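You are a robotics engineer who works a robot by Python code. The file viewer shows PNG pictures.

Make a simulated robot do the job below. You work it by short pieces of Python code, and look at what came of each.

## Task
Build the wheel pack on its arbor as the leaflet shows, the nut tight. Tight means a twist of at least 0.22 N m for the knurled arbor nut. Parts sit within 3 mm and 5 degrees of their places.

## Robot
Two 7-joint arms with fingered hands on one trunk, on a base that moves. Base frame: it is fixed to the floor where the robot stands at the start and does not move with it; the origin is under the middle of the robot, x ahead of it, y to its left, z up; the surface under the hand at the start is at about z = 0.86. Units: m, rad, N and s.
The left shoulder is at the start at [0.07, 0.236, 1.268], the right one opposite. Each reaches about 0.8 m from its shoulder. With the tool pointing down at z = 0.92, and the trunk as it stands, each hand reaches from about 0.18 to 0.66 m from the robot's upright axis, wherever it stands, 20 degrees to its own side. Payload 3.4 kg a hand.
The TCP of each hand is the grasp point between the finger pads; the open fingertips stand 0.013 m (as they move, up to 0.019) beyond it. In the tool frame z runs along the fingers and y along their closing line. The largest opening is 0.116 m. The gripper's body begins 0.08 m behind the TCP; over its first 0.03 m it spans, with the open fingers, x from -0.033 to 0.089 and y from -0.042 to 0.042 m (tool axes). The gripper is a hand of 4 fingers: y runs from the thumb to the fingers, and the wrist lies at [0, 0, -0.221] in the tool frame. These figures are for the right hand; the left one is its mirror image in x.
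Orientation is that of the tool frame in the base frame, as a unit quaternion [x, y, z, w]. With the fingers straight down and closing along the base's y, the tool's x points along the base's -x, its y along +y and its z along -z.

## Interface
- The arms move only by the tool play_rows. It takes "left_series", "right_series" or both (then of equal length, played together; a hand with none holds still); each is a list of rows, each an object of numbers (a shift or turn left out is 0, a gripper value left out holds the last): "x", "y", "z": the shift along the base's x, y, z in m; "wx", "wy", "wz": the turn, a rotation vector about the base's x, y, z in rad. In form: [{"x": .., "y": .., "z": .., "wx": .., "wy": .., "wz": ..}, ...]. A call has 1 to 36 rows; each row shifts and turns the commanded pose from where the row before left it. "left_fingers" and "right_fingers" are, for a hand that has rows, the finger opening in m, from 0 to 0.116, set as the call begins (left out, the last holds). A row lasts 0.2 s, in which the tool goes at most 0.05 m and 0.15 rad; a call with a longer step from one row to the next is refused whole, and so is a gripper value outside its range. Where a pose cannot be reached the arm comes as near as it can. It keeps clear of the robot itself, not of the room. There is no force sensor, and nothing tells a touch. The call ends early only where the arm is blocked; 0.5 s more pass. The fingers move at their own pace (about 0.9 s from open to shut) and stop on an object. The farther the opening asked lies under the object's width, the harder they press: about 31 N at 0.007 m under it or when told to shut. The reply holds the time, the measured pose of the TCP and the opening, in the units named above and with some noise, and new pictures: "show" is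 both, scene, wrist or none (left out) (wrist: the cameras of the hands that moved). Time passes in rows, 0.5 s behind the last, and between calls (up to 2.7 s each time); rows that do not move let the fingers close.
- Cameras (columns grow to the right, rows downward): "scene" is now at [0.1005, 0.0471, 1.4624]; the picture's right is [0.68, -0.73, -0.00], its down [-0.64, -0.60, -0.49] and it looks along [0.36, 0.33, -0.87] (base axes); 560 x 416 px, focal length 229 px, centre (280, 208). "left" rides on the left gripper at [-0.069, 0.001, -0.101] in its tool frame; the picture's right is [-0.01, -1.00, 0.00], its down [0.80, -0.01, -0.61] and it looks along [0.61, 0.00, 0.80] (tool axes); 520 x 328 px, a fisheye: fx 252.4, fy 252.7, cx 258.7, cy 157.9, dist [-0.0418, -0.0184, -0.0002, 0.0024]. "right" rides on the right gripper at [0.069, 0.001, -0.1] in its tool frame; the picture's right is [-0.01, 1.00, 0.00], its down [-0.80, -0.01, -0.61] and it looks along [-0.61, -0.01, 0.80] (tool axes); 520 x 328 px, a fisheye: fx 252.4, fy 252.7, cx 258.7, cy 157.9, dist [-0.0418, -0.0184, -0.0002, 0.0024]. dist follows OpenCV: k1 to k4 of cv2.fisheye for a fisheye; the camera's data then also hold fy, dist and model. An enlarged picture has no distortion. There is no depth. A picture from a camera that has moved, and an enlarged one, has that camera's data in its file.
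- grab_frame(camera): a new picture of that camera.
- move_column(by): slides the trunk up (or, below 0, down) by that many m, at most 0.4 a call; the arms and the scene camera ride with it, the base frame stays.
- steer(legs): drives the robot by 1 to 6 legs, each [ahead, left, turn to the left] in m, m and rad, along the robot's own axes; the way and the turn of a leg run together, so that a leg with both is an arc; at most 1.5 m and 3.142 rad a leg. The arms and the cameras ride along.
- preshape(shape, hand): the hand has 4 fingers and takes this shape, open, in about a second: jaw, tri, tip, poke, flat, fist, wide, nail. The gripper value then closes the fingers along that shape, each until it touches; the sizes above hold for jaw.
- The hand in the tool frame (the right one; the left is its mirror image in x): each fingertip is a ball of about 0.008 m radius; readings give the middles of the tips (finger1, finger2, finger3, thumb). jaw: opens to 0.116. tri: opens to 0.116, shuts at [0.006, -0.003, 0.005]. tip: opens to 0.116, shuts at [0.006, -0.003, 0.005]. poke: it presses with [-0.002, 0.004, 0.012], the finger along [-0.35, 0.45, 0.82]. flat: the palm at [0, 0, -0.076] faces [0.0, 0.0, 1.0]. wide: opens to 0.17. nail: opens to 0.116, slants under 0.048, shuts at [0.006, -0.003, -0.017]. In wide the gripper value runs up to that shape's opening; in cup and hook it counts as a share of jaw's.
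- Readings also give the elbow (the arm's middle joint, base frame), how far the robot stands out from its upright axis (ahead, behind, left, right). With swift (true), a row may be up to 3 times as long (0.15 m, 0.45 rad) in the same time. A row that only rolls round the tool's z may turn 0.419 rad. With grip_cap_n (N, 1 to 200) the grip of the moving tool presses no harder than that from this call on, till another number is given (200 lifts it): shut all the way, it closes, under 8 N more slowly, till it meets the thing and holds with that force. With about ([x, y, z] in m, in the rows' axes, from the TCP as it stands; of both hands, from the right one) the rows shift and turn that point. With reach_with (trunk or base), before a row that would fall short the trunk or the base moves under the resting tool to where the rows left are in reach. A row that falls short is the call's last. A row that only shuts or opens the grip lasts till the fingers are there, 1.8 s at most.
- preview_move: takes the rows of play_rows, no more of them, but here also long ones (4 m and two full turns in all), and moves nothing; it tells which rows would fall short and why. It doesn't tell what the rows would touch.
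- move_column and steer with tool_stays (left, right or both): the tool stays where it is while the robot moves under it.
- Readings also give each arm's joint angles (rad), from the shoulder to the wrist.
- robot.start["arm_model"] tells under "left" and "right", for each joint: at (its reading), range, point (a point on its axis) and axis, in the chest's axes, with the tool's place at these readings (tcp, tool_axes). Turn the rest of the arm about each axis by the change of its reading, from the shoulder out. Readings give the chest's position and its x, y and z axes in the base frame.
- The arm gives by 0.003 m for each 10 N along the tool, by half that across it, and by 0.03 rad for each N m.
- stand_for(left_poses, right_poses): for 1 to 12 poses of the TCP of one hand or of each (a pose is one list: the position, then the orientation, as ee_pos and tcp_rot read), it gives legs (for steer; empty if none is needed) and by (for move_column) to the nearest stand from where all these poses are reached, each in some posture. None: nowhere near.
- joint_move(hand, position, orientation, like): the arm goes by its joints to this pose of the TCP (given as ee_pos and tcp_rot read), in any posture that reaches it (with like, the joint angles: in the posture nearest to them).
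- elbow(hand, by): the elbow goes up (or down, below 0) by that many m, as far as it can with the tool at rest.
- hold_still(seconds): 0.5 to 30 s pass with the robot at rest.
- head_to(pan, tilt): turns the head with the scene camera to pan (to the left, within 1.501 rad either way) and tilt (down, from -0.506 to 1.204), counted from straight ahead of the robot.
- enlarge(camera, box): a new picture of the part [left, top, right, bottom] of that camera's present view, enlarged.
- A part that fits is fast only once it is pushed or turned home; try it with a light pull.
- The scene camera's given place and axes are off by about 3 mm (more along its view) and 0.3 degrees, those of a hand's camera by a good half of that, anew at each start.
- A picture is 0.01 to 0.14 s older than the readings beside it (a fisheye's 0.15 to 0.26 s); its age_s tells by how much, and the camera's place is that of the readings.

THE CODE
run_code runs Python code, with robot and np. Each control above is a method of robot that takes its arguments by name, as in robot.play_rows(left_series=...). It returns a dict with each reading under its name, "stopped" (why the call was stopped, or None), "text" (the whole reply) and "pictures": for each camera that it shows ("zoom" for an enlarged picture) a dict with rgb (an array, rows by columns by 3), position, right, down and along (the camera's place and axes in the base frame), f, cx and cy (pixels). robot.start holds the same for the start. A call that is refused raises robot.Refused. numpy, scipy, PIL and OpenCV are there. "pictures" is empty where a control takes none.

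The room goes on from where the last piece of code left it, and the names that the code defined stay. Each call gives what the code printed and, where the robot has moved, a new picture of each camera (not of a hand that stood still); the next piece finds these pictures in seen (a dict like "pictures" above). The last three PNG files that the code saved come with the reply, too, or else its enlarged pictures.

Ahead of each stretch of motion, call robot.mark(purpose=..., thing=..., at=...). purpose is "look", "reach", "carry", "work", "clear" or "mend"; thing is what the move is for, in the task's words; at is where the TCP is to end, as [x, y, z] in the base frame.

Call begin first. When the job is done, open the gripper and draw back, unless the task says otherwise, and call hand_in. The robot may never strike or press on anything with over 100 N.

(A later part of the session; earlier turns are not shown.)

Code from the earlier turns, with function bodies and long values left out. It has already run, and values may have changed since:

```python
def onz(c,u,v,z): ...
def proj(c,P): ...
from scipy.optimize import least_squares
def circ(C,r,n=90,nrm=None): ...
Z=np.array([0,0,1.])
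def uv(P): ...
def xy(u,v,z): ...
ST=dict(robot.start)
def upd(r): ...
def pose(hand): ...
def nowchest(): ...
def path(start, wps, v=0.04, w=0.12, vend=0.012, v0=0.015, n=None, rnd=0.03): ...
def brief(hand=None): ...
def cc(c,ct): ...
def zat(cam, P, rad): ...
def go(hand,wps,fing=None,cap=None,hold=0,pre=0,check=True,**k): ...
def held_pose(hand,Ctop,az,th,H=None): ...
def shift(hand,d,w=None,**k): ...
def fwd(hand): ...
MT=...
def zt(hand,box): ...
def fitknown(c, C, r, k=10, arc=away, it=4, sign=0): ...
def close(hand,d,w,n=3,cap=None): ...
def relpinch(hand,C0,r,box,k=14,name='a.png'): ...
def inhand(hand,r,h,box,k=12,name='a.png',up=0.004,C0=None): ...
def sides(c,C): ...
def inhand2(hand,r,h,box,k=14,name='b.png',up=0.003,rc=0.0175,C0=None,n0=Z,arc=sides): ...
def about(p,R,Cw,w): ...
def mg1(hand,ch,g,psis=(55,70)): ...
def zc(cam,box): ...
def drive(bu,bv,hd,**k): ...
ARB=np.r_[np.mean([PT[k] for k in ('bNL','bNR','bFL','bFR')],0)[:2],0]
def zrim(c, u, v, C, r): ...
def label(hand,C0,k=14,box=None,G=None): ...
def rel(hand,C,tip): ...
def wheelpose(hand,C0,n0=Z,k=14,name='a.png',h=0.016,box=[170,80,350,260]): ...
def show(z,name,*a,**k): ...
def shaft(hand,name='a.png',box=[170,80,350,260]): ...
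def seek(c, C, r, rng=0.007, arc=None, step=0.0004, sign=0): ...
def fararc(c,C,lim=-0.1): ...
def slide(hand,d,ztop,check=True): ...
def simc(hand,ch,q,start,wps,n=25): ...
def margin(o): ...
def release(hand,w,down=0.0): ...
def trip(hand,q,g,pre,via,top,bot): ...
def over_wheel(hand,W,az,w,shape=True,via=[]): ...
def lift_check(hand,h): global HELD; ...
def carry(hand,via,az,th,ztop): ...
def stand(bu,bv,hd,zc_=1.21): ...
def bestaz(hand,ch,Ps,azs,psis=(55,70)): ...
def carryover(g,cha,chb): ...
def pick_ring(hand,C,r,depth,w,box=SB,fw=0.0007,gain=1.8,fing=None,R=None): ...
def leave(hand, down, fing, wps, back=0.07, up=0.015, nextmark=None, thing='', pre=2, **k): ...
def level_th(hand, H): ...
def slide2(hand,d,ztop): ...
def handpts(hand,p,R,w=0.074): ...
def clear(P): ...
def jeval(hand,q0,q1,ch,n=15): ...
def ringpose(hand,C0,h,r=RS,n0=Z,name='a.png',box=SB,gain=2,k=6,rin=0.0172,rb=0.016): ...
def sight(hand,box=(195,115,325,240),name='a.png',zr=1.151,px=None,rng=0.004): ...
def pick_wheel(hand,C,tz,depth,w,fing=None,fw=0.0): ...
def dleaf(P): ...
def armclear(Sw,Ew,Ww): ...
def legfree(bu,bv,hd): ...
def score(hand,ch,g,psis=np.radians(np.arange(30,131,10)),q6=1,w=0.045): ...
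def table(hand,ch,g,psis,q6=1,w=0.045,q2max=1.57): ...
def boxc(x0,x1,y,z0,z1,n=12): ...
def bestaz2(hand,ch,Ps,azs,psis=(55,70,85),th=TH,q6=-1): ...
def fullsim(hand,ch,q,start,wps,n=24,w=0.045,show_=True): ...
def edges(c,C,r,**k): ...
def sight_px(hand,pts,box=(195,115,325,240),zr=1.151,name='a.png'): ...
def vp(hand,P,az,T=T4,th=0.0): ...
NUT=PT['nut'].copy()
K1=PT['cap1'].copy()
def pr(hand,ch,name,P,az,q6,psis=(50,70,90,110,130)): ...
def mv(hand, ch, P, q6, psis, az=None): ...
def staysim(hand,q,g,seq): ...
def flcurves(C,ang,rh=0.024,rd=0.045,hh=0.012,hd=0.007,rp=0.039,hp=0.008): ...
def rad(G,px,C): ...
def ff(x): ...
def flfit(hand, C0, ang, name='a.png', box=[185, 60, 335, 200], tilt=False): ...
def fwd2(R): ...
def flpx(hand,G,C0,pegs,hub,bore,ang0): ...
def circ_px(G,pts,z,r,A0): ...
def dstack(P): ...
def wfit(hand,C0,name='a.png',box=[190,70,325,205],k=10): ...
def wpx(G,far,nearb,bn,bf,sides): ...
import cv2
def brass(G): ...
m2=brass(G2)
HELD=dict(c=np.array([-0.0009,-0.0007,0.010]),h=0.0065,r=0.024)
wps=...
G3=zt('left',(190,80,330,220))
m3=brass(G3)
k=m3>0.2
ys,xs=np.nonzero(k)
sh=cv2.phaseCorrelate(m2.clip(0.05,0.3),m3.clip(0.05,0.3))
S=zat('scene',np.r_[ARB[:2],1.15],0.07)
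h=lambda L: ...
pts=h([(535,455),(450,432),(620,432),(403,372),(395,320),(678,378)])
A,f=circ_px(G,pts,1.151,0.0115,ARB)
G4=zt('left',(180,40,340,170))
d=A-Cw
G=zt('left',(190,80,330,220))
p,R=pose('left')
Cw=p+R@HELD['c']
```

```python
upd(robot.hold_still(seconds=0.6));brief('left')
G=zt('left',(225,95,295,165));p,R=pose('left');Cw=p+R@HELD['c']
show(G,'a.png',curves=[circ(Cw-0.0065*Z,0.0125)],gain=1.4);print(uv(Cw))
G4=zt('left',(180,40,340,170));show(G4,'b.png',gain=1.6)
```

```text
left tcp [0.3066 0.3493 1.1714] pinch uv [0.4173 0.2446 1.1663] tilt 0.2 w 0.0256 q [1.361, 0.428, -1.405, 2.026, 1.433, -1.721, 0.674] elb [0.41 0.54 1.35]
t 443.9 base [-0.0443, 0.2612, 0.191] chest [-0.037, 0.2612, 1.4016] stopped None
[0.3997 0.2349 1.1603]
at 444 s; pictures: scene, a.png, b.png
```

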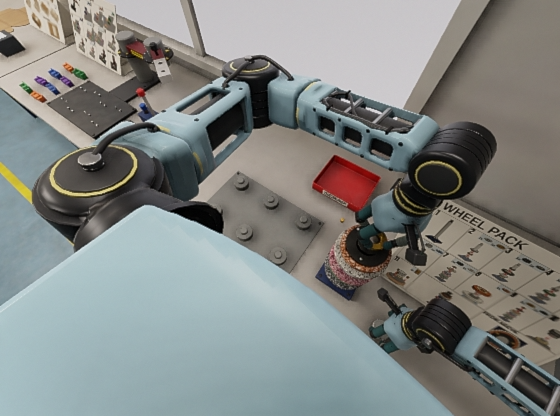

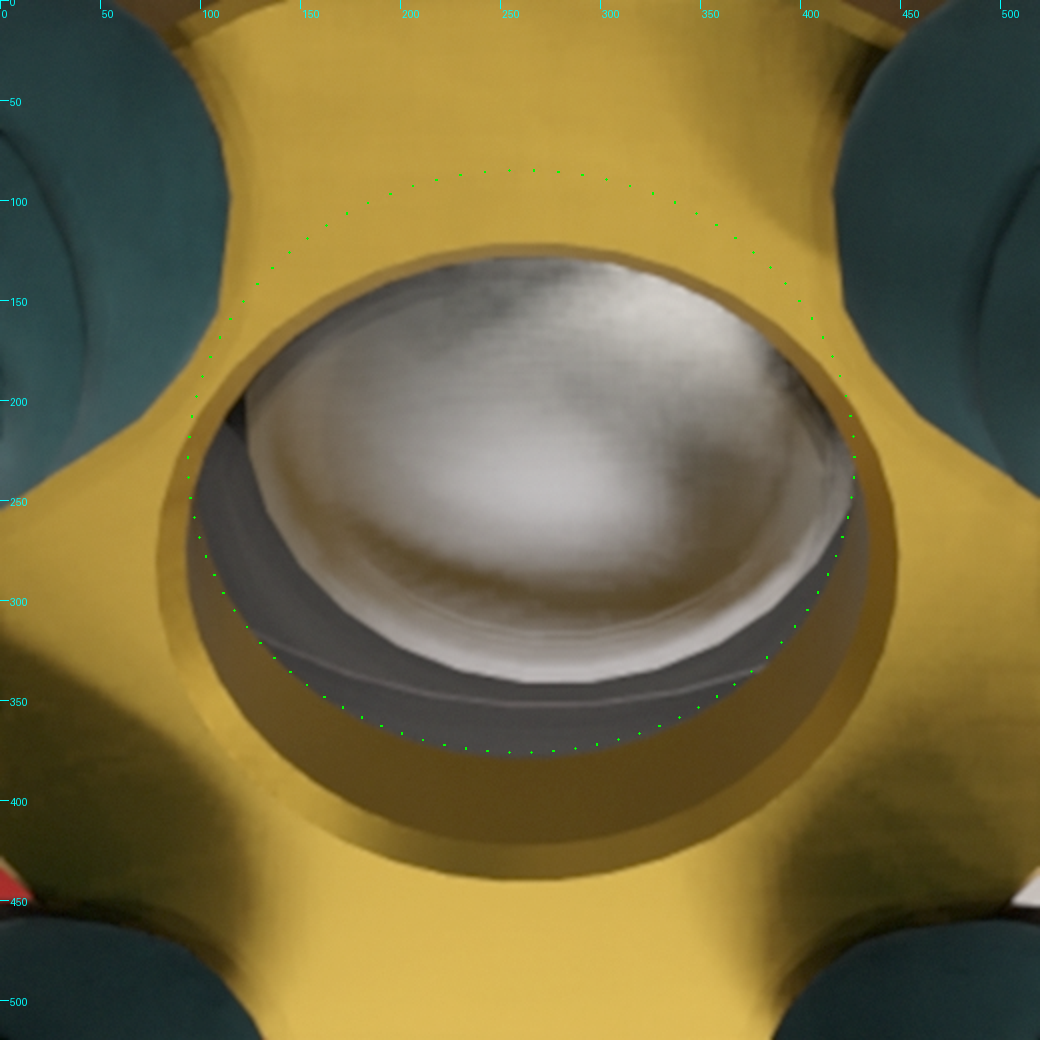

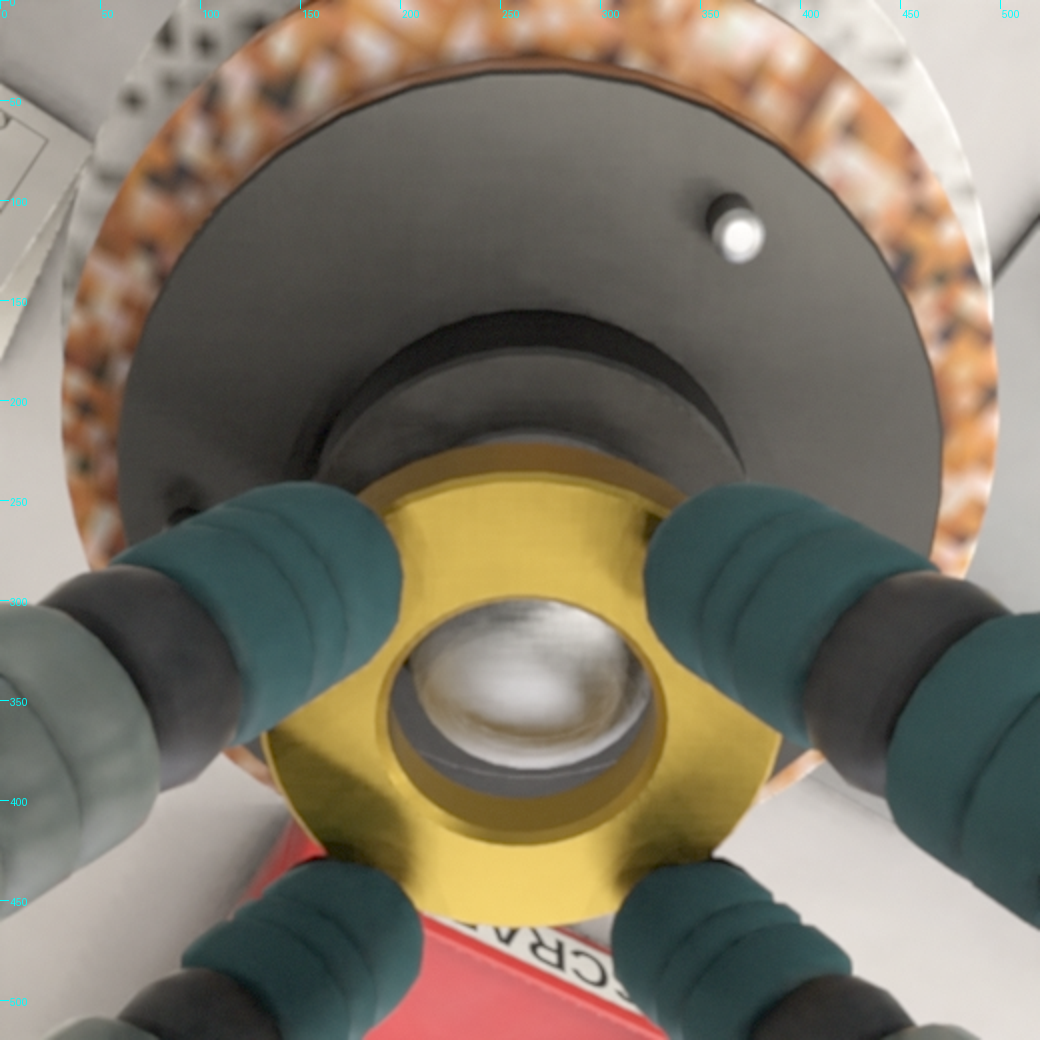

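```python
disc=h([(530,72),(350,112),(200,235),(122,400),(118,470),(700,108),(850,212),(930,360),(942,440)])
hubn=h([(530,348),(420,372),(350,425),(640,372),(720,435)]);hubf=h([(540,707),(400,690),(270,645),(700,692),(760,672)])
top=h([(246,410),(262,500),(300,565),(380,637),(470,673),(560,683),(660,665),(760,612),(830,535),(852,490)])
def ff(x):
    c=np.r_[x[:2],x[2]]
    return np.array([rad(G4,q,c-0.0136*Z)-0.0467 for q in disc]+[rad(G4,q,c)-0.025 for q in hubn]+[rad(G,q,c)-0.025 for q in hubf])
s=least_squares(ff,[Cw[0],Cw[1],1.13],x_scale=0.001);print(uv(s.x),(s.fun*1e3).round(1))
f,rt=fwd('left');d=s.x-Cw;print('flange axis: fwd %.1f right %.1f dz %.1f'%(d@f*1e3,d@rt*1e3,d[2]*1e3))
for zr in (1.148,1.150,1.152,1.154):
    P=np.array([onz(G,u,v,zr) for u,v in top]);s2=least_squares(lambda x:np.linalg.norm(P[:,:2]-x[:2],axis=1)-x[2],[*Cw[:2],0.012]);d=np.r_[s2.x[:2],zr]-Cw
    print(zr,'r %.2f fwd %.1f right %.1f'%(s2.x[2]*1e3,d@f*1e3,d@rt*1e3),(s2.fun*1e3).round(2))
bore=h([(530,757),(400,738),(280,660),(215,570),(650,735),(760,670),(830,570)])
P=np.array([onz(G,u,v,Cw[2]-0.006) for u,v in bore]);s3=least_squares(lambda x:np.linalg.norm(P[:,:2]-x[:2],axis=1)-x[2],[*Cw[:2],0.012]);d=np.r_[s3.x[:2],0]-Cw*[1,1,0]
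print('bore r %.2f fwd %.1f right %.1f'%(s3.x[2]*1e3,d@f*1e3,d@rt*1e3));print(f,rt,G['right'])
```

```text
[0.3991 0.2361 1.1317] [-0.1 -0.  -0.2  0.2 -0.  -0.2  0.1  0.1  0.  -0.   0.2  0.2 -0.   0.  -0.1 -0.1  0.   0.1 -0. ]
flange axis: fwd 0.5 right 1.2 dz -28.6
1.148 r 12.08 fwd -0.2 right 1.6 [-0.02  0.01 -0.02  0.05  0.01  0.02 -0.04 -0.05  0.01  0.04]
1.15 r 11.88 fwd 0.8 right 1.1 [-0.02  0.01 -0.02  0.04  0.01  0.02 -0.04 -0.05  0.01  0.04]
1.152 r 11.69 fwd 1.8 right 0.6 [-0.02  0.01 -0.02  0.04  0.01  0.02 -0.04 -0.05  0.01  0.04]
1.154 r 11.50 fwd 2.8 right 0.1 [-0.02  0.01 -0.02  0.04  0.01  0.02 -0.04 -0.05  0.01  0.04]
bore r 12.24 fwd -0.1 right 0.2
[-0.90854357 -0.41779011 -0.        ] [-0.41779011  0.90854357  0.        ] [-0.7648057   0.64425797 -0.00197514]
at 444 s; pictures: none, as the robot has not moved
```

```python
d=0.0005*f+0.0011*rt
upd(robot.play_rows(left_series=[dict(x=d[0],y=d[1],z=-0.001),dict(z=-0.002),dict(z=-0.002),dict(x=0.),dict(x=0.)]))
brief('left');print(ST['left_fingertips'])
G=zt('left',(225,95,295,165));p,R=pose('left');Cw=p+R@HELD['c']
show(G,'a.png',curves=[circ(Cw-0.0065*Z,0.0125)],gain=1.4);print(uv(Cw))
```

```text
left tcp [0.3048 0.3499 1.1676] pinch uv [0.4158 0.2458 1.1625] tilt 0.2 w 0.0256 q [1.353, 0.438, -1.408, 2.037, 1.424, -1.714, 0.672] elb [0.41 0.54 1.35]
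t 444.9 base [-0.0443, 0.2612, 0.191] chest [-0.0377, 0.2586, 1.4001] stopped None
[[-0.019, 0.017, 0.0035], [0.0193, 0.0152, 0.0032], [0.0191, -0.0166, 0.0032], [-0.0185, -0.0184, 0.0024]]
[0.3983 0.236  1.1565]
at 445 s; pictures: scene, left, a.png
```

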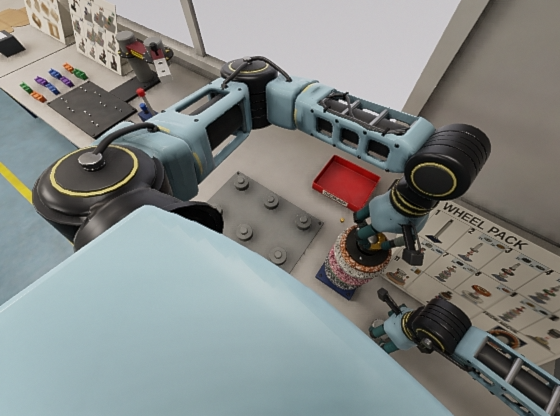

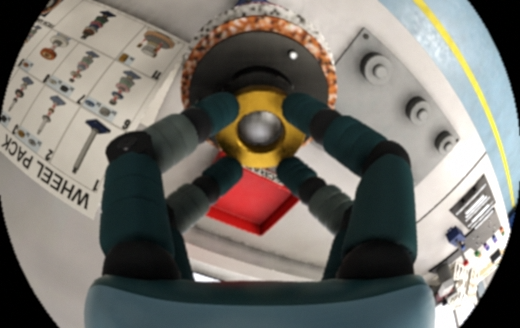

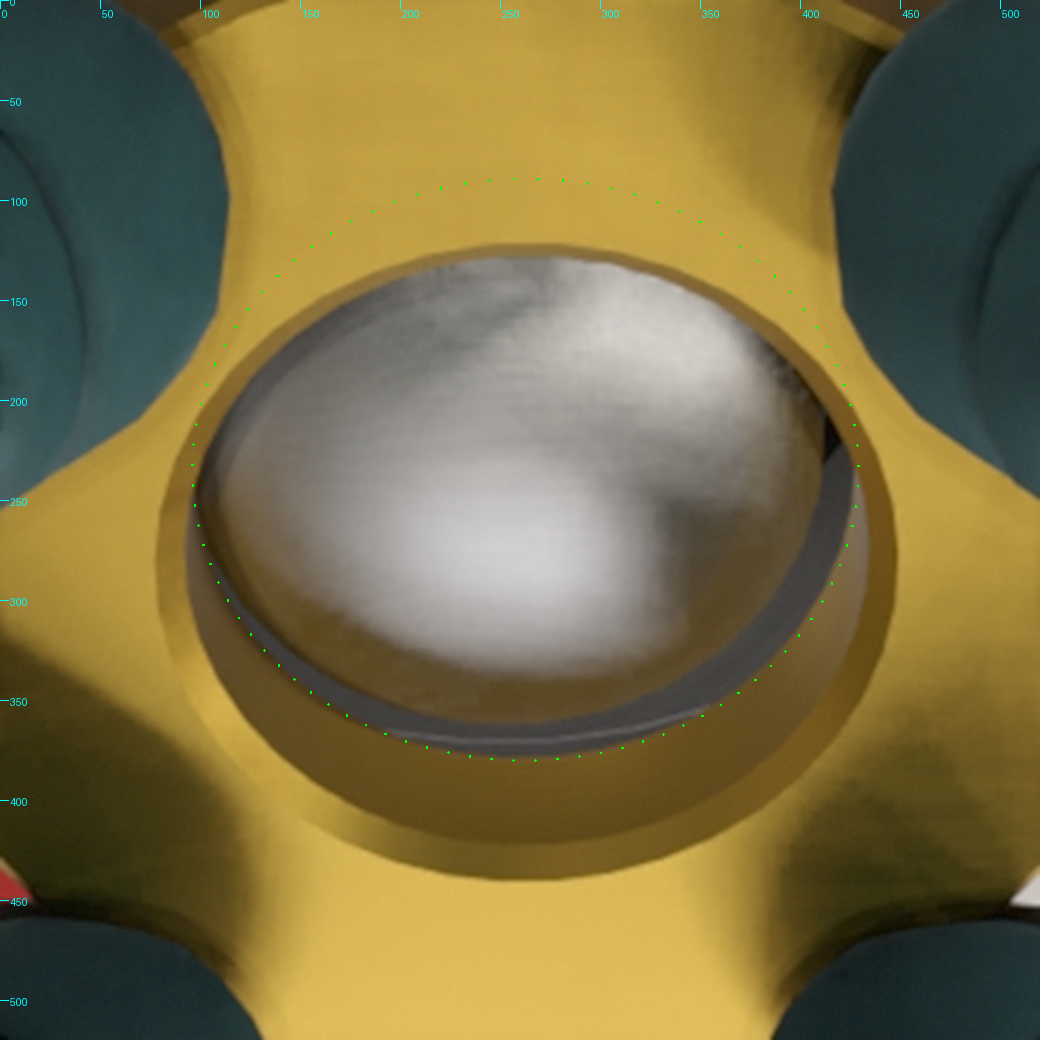

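```python
d=-0.0004*np.r_[G['right'][:2],0]
upd(robot.play_rows(left_series=[dict(x=d[0],y=d[1],z=-0.001),dict(z=-0.002),dict(z=-0.002),dict(z=-0.002),dict(x=0.)]))
brief('left');print(ST['left_fingertips'])
G=zt('left',(190,80,330,220));p,R=pose('left');Cw=p+R@HELD['c']
show(G,'a.png',curves=[circ(Cw,0.024)],gain=1.4);print(uv(Cw))
```

```text
left tcp [0.3047 0.349  1.1598] pinch uv [0.4155 0.2449 1.1547] tilt 0.4 w 0.0256 q [1.34, 0.44, -1.422, 2.03, 1.407, -1.702, 0.663] elb [0.41 0.54 1.35]
t 446.1 base [-0.0444, 0.2612, 0.191] chest [-0.0367, 0.2595, 1.4022] stopped None
[[-0.019, 0.017, 0.0035], [0.0193, 0.0152, 0.0032], [0.0191, -0.0166, 0.0032], [-0.0185, -0.0184, 0.0024]]
[0.3978 0.2352 1.1487]
at 446 s; pictures: scene, left, a.png
```

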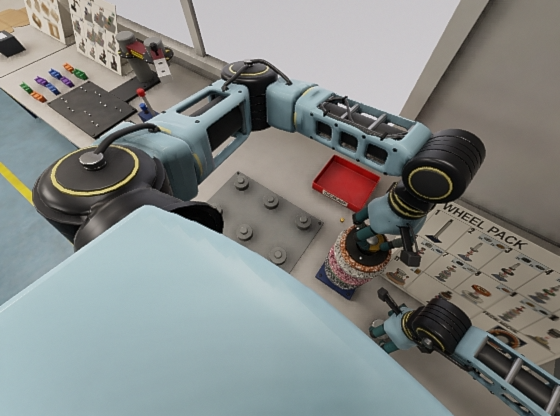

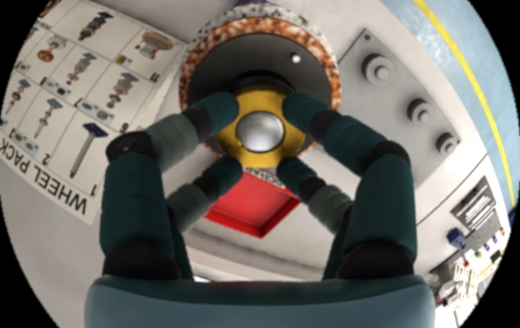

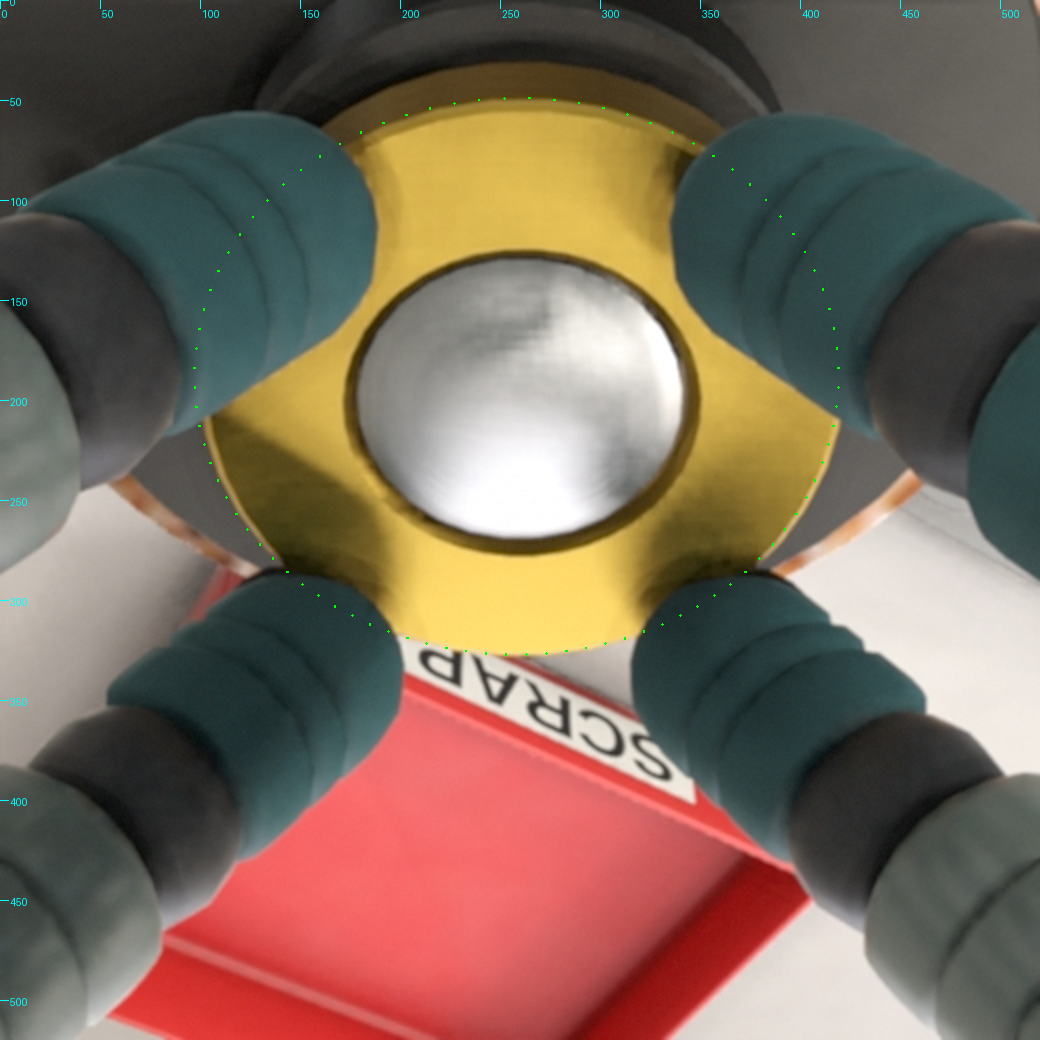

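```python
upd(robot.play_rows(left_series=[dict(z=-0.003),dict(z=-0.0035),dict(z=-0.003),dict(z=-0.002),dict(x=0.)]))
brief('left');print(ST['left_fingertips'])
G=zt('left',(180,60,340,220));p,R=pose('left');Cw=p+R@HELD['c']
show(G,'a.png',curves=[circ(Cw,0.024)],gain=1.4);print(uv(Cw))
S=zat('scene',np.r_[ARB[:2],1.14],0.05);show(S,'b.png',gain=1.5)
```

```text
left tcp [0.3039 0.349  1.1515] pinch uv [0.4147 0.2452 1.1464] tilt 0.3 w 0.0257 q [1.325, 0.438, -1.438, 2.025, 1.384, -1.689, 0.661] elb [0.4  0.54 1.34]
t 447.2 base [-0.0443, 0.2612, 0.191] chest [-0.0376, 0.2594, 1.4019] stopped None
[[-0.019, 0.017, 0.0035], [0.0193, 0.0152, 0.0032], [0.0191, -0.0166, 0.0032], [-0.0185, -0.0184, 0.0024]]
[0.3971 0.2355 1.1404]
at 447 s; pictures: scene, left, a.png, b.png
```

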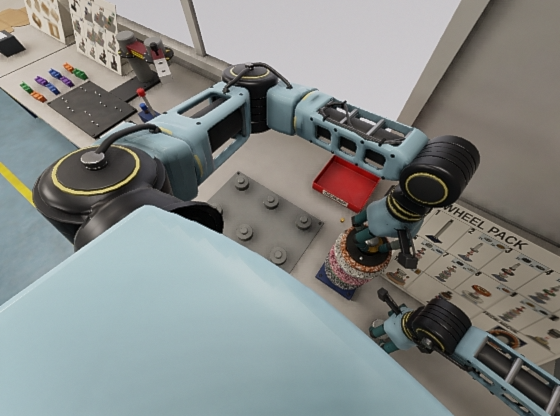

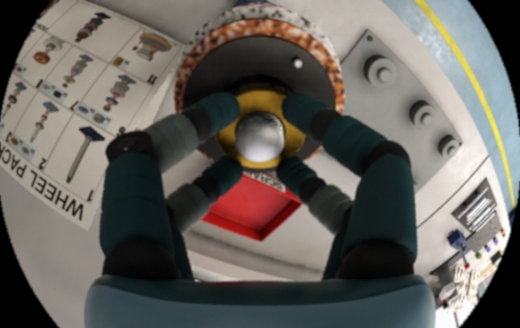

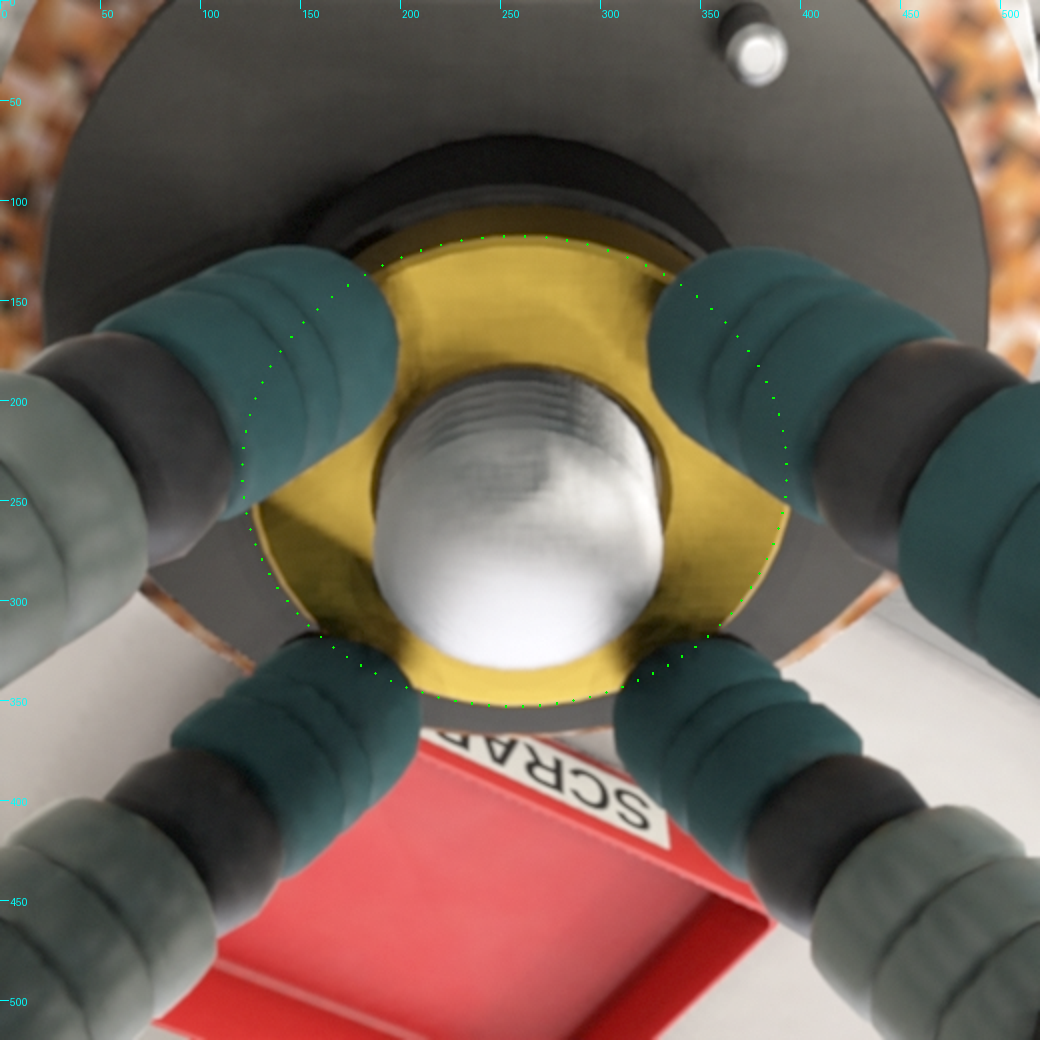

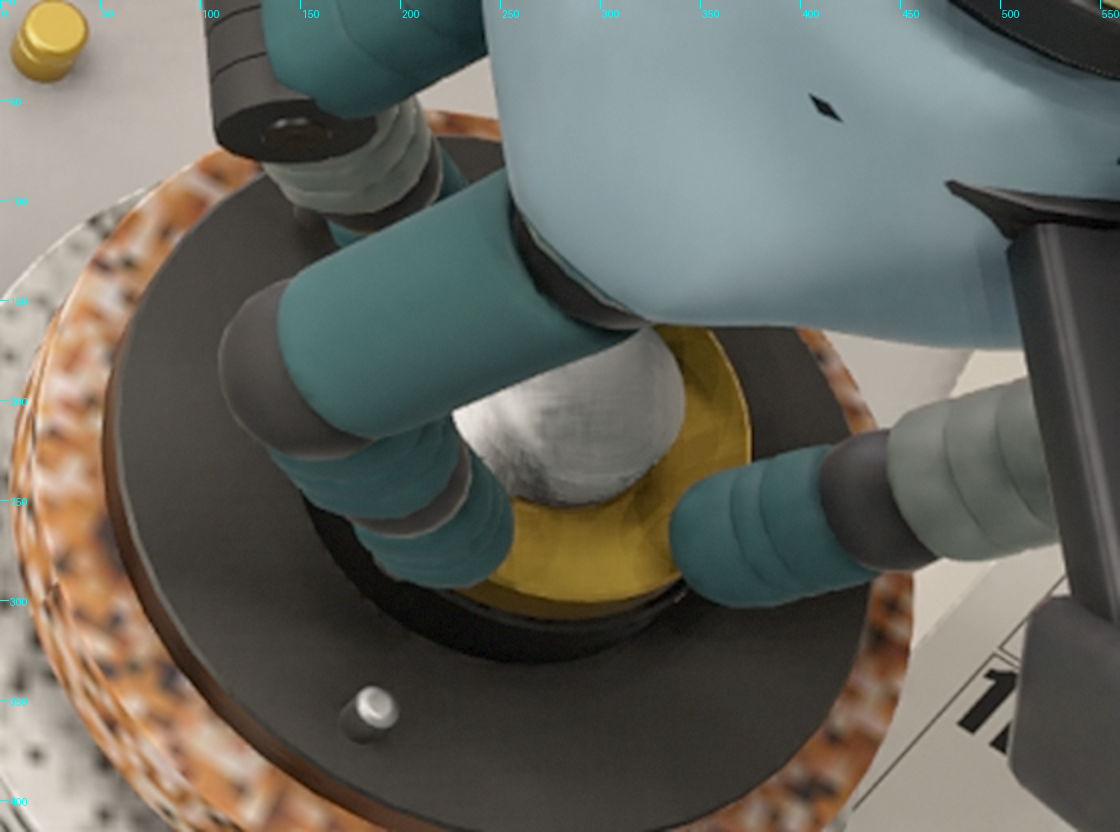

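```python
G5=zt('left',(225,65,295,115));show(G5,'a.png',gain=2.2,curves=[circ(Cw-0.0065*Z,0.024),circ(Cw-0.0065*Z,0.025),circ(Cw-0.0201*Z,0.025)])
G4=zt('left',(165,10,355,200));show(G4,'b.png',gain=1.6,curves=[circ(Cw-0.0201*Z,0.0467),circ(Cw-0.0065*Z,0.025)])
```

```text
at 447 s; pictures: a.png, b.png
```

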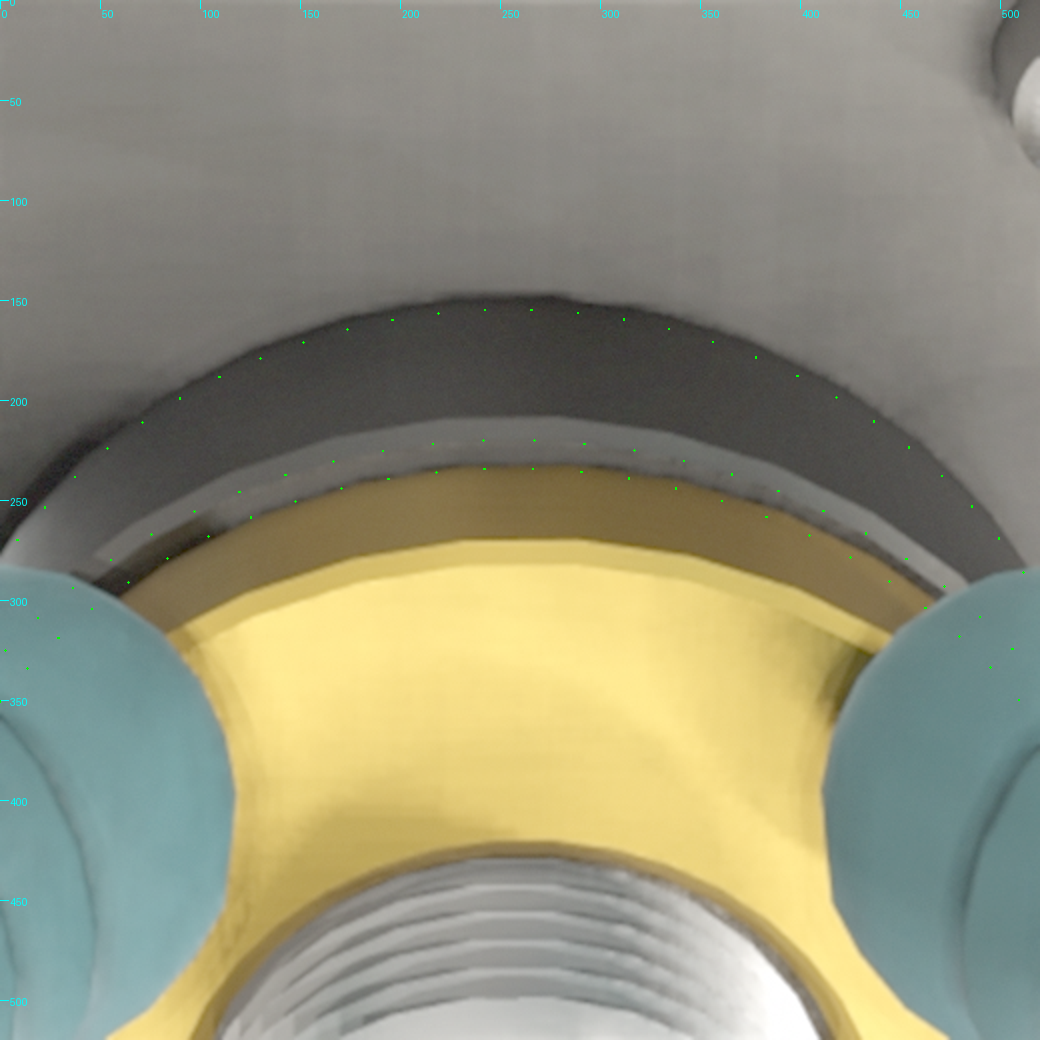

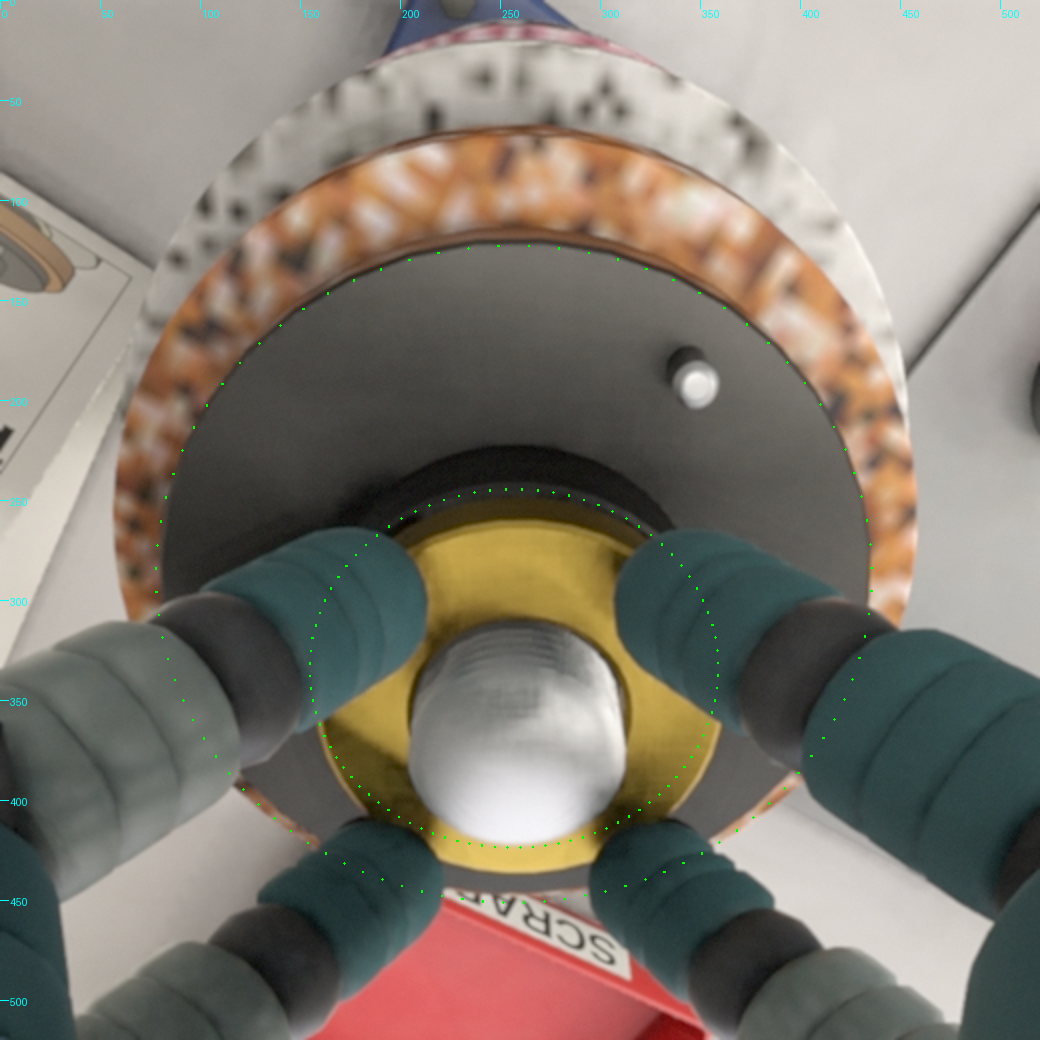

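```python
p,R=pose('left');print(uv(K1))
TL=np.array([-0.006,-0.003,0.005])
for az in (-3.3,-3.8,-4.3):
    w=[(p+0.04*Z,R),vp('left',xy(0.53,0.33,1.17),(az-2.6)/2,TL),vp('left',np.r_[K1[:2],0.93],az,TL)]
    print(az);q=fullsim('left',nowchest(),np.array(ST['left_joint angles']),(p,R),w)
    w2=[vp('left',xy(0.53,0.32,1.15),(az-5.23)/2,TL),vp('left',xy(0.3987+0.0195,0.236+0.0338,1.15),-5.23,TL)]
    fullsim('left',nowchest(),q,w[-1],w2)
    print(min(dstack(handpts('left',*x,w=0.045)) for x in path((p+0.04*Z,R),w[1:],n=20)[5:]))
```

```text
[0.5633 0.3193 0.8722]
-3.3
  marg/ok/q2max (0.27, True, 0.65) min|q6| 1.20 clear 0.104 at 23 elbow v 0.53 [ 1.07  0.38 -1.58  1.13  1.22 -1.2  -0.78]
  marg/ok/q2max (0.41, True, 0.63) min|q6| 1.22 clear 0.105 at 0 elbow v 0.53 [ 1.43  0.56 -1.52  2.07  1.46 -1.6  -2.03]
0.021854026636687604
-3.8
  marg/ok/q2max (0.27, True, 0.64) min|q6| 1.19 clear 0.101 at 23 elbow v 0.53 [ 1.08  0.38 -1.6   1.14  1.23 -1.19 -1.27]
  marg/ok/q2max (0.41, True, 0.63) min|q6| 1.21 clear 0.102 at 0 elbow v 0.53 [ 1.43  0.56 -1.52  2.07  1.46 -1.6  -2.03]
0.04483291379314595
-4.3
  marg/ok/q2max (0.27, True, 0.65) min|q6| 1.18 clear 0.099 at 23 elbow v 0.53 [ 1.09  0.39 -1.63  1.16  1.24 -1.18 -1.75]
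  marg/ok/q2max (0.4, True, 0.64) min|q6| 1.20 clear 0.099 at 0 elbow v 0.53 [ 1.43  0.56 -1.52  2.07  1.46 -1.6  -2.03]
0.030522608705195832
at 447 s; pictures: none, as the robot has not moved
```

```python
upd(robot.play_rows(left_series=[dict(z=-0.0025)]))
robot.mark(purpose='clear',thing='washer',at=(pose('left')[0]+0.04*Z).tolist())
close('left',[0,0,0],0.046,n=1,cap=200)
print(ST['left_fingertips'])
p,R=pose('left');az=-3.8
w=[(p+0.045*Z,R),vp('left',xy(0.53,0.335,1.17),(az-2.6)/2-0.1,TL),vp('left',np.r_[K1[:2],0.935],az,TL)]
robot.mark(purpose='reach',thing='brass cap',at=w[-1][0].tolist())
go('left',w,v=0.04,v0=0.01,rnd=0.035);brief('left')
S=zat('scene',np.r_[ARB[:2],1.135],0.05);show(S,'b.png',gain=1.5)
```

```text
[[-0.0183, 0.0306, 0.0032], [0.0193, 0.0311, 0.0043], [0.0192, -0.0324, 0.0054], [-0.0192, -0.0312, 0.0054]]
left tcp [0.44   0.4743 0.9416] pinch uv [0.5822 0.2998 0.9366] tilt 0.2 w 0.0463 q [1.093, 0.401, -1.599, 1.19, 1.225, -1.211, -1.237] elb [0.39 0.53 1.28]
t 452.9 base [-0.0443, 0.2612, 0.191] chest [-0.0373, 0.2592, 1.4011] stopped None
at 453 s; pictures: scene, left, b.png
```

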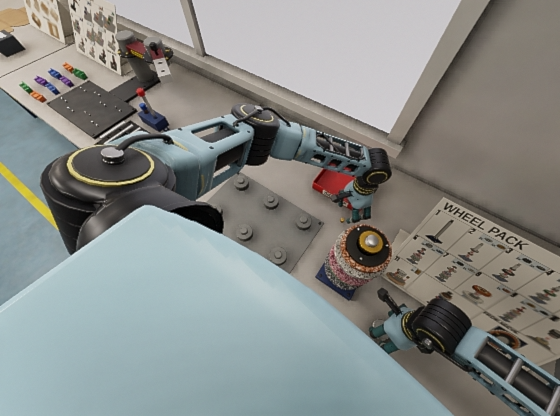

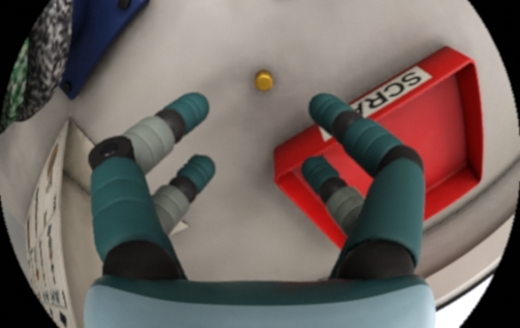

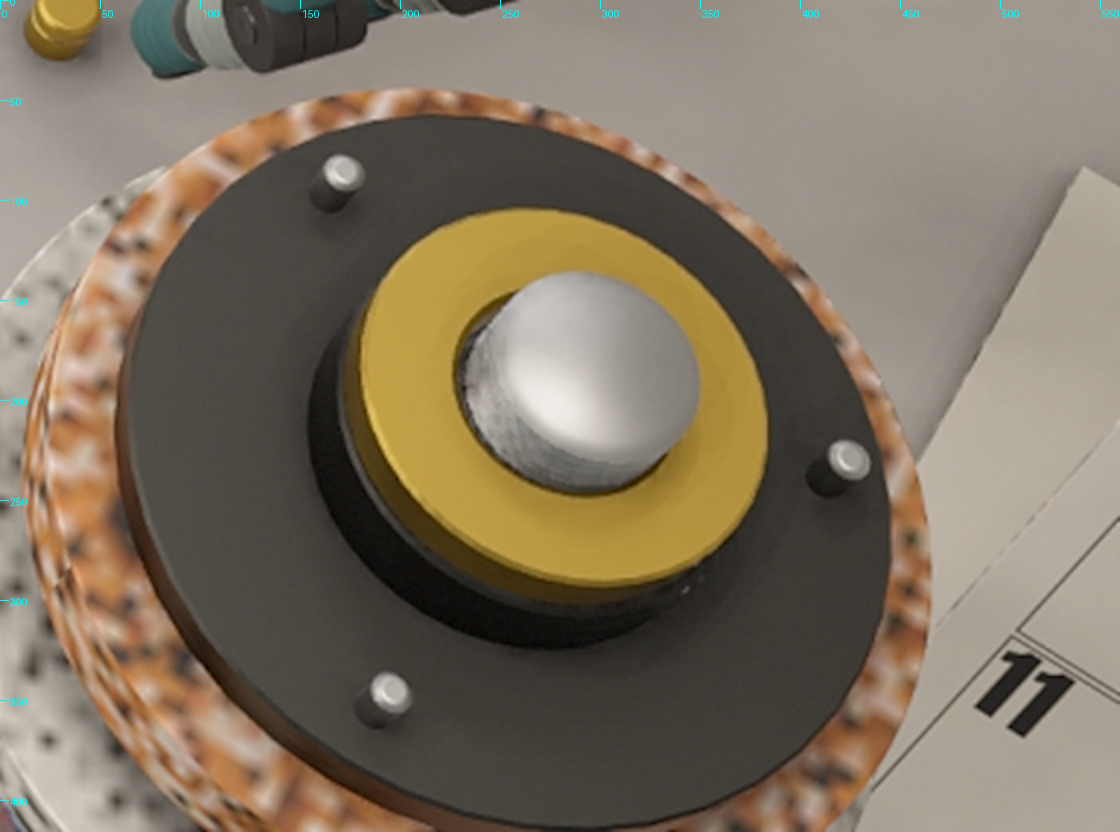

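```python
brief('right');print(ST['right_fingertips'])
GN=zat('right',NUT-0.012*Z,0.04);GN=dict(GN);p,R=pose('right');GN['position']=p+R@MT['right']
show(GN,'a.png',curves=[circ(NUT,0.0235),circ(NUT-0.0305*Z,0.0245)],gain=1.2)
g=robot.grab_frame(camera='scene')['pictures']['scene']
S=zc('scene',(380,258,420,292));show(S,'b.png',gain=1.3)
S=zc('scene',(380,200,560,400));show(S,'c.png',gain=1.3)
```

```text
right tcp [0.279  0.1737 0.931 ] pinch uv [0.3126 0.0592 0.926 ] tilt 0.1 w 0.052 q [0.995, 0.819, -1.848, 2.068, -2.3, 1.201, -1.447] elb [ 0.22 -0.18  1.28]
t 452.9 base [-0.0443, 0.2612, 0.191] chest [-0.0373, 0.2592, 1.4011] stopped None
[[0.0195, 0.0341, 0.0052], [-0.0181, 0.0341, 0.0052], [-0.0195, -0.0343, 0.0036], [0.0189, -0.0333, 0.0046]]
at 453 s; pictures: a.png, b.png, c.png
```

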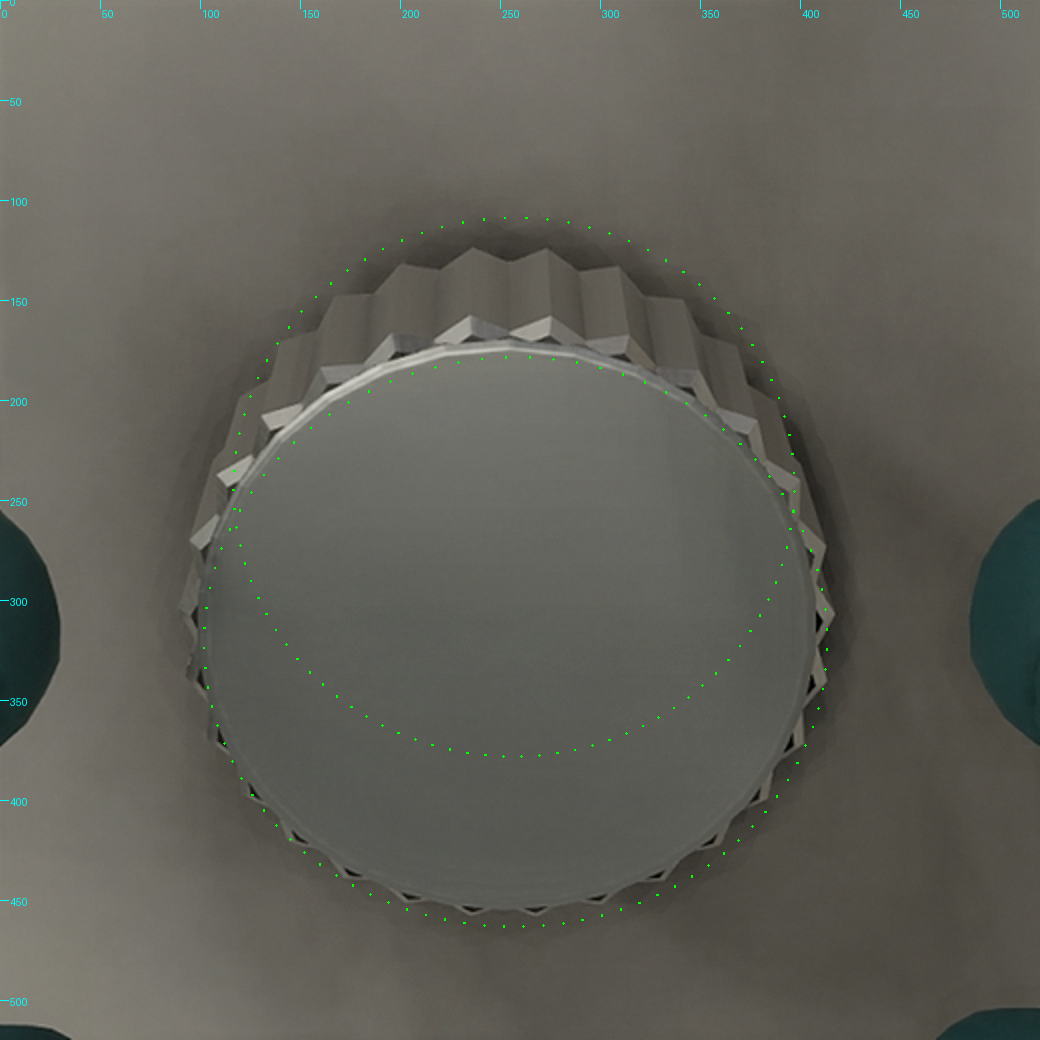

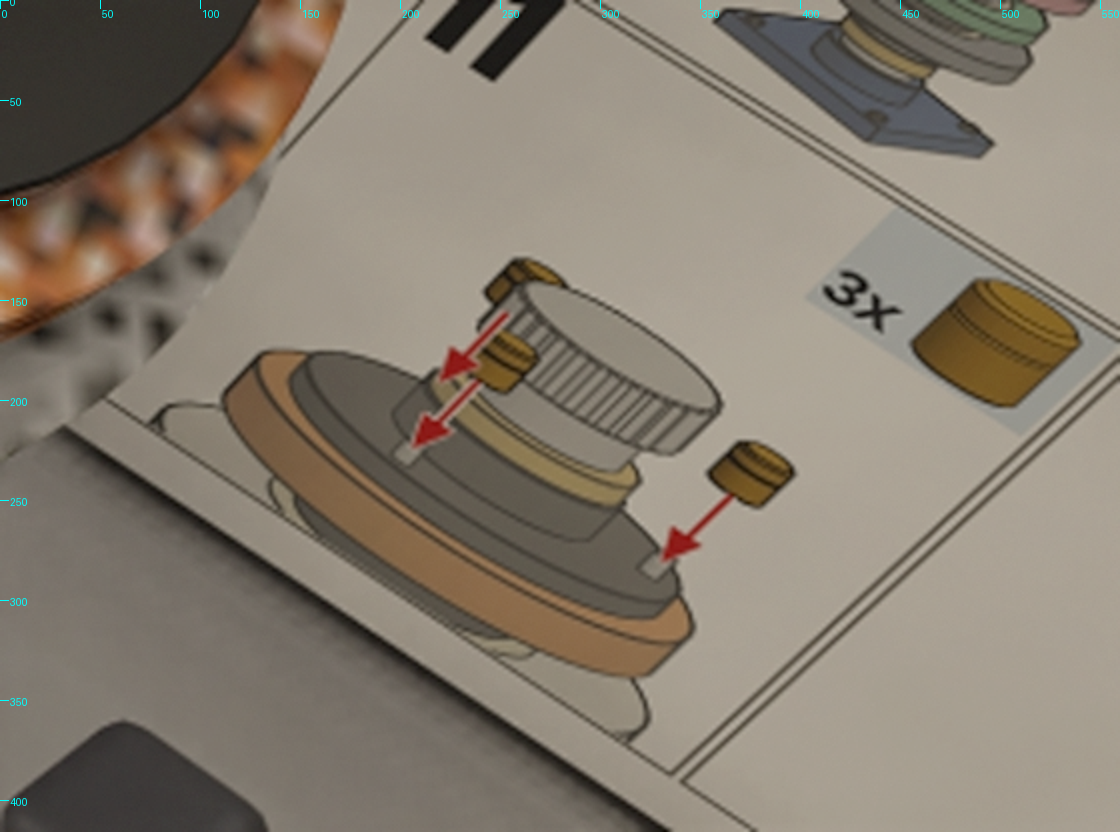

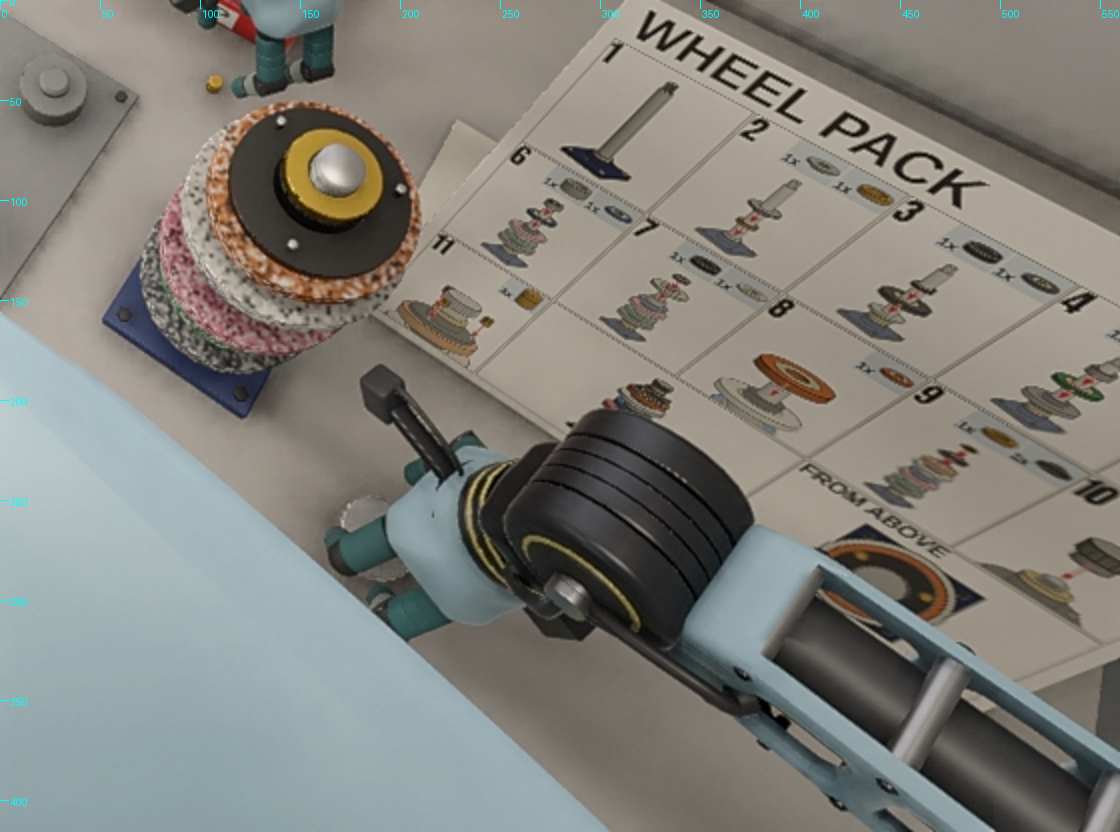

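```python
ptsN=h([(510,342),(380,368),(280,440),(215,540),(198,620),(215,720),(290,825),(420,893),(510,910),(610,893),(730,825),(800,720),(818,620),(800,520),(730,425),(630,368)])
def cfit(G,pts,z,c0):
    P=np.array([onz(G,u,v,z) for u,v in pts]);s=least_squares(lambda x:np.linalg.norm(P[:,:2]-x[:2],axis=1)-x[2],[c0[0],c0[1],0.01]);return np.r_[s.x[:2],z],s.x[2],s.fun
for z in (0.886,0.889,0.8916):
    c,r,f_=cfit(GN,ptsN,z,NUT);print(uv(c),round(r,4),np.abs(f_).max().round(5),(R.T@(c-p)*1e3).round(1))
# knurl height from a tooth: top tip (472,316) bottom tip (472,248)
for z in (0.889,0.8916):
    T_=onz(GN,472/2,316/2,z-0.002);print(uv(T_),np.linalg.norm((T_-cfit(GN,ptsN,z,NUT)[0])[:2]))
    zs=np.linspace(0.86,0.89,301);e=[np.linalg.norm(proj(GN,np.r_[T_[:2],q_])-[236,124]) for q_ in zs];print('knurl bottom',zs[np.argmin(e)],min(e))
S=zat('scene',NUT-0.012*Z,0.05);show(S,'b.png',gain=1.3,curves=[circ(cfit(GN,ptsN,0.8916,NUT)[0],0.0235)])
Lg=robot.grab_frame(camera='left')['pictures']['left']
```

```text
[0.3185 0.0749 0.886 ] 0.0241 0.00039 [-2.1 -0.2 45. ]
[0.319  0.0763 0.889 ] 0.0236 0.00038 [-0.7 -0.2 42. ]
[0.3195 0.0775 0.8916] 0.0232 0.00037 [ 0.6 -0.2 39.4]
[0.3259 0.1002 0.887 ] 0.024858617671931014
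knurl bottom 0.8707 1.3157935680757684
[0.3263 0.1009 0.8896] 0.02439176164073523
knurl bottom 0.8736 1.3154582482542831
at 453 s; pictures: b.png
```

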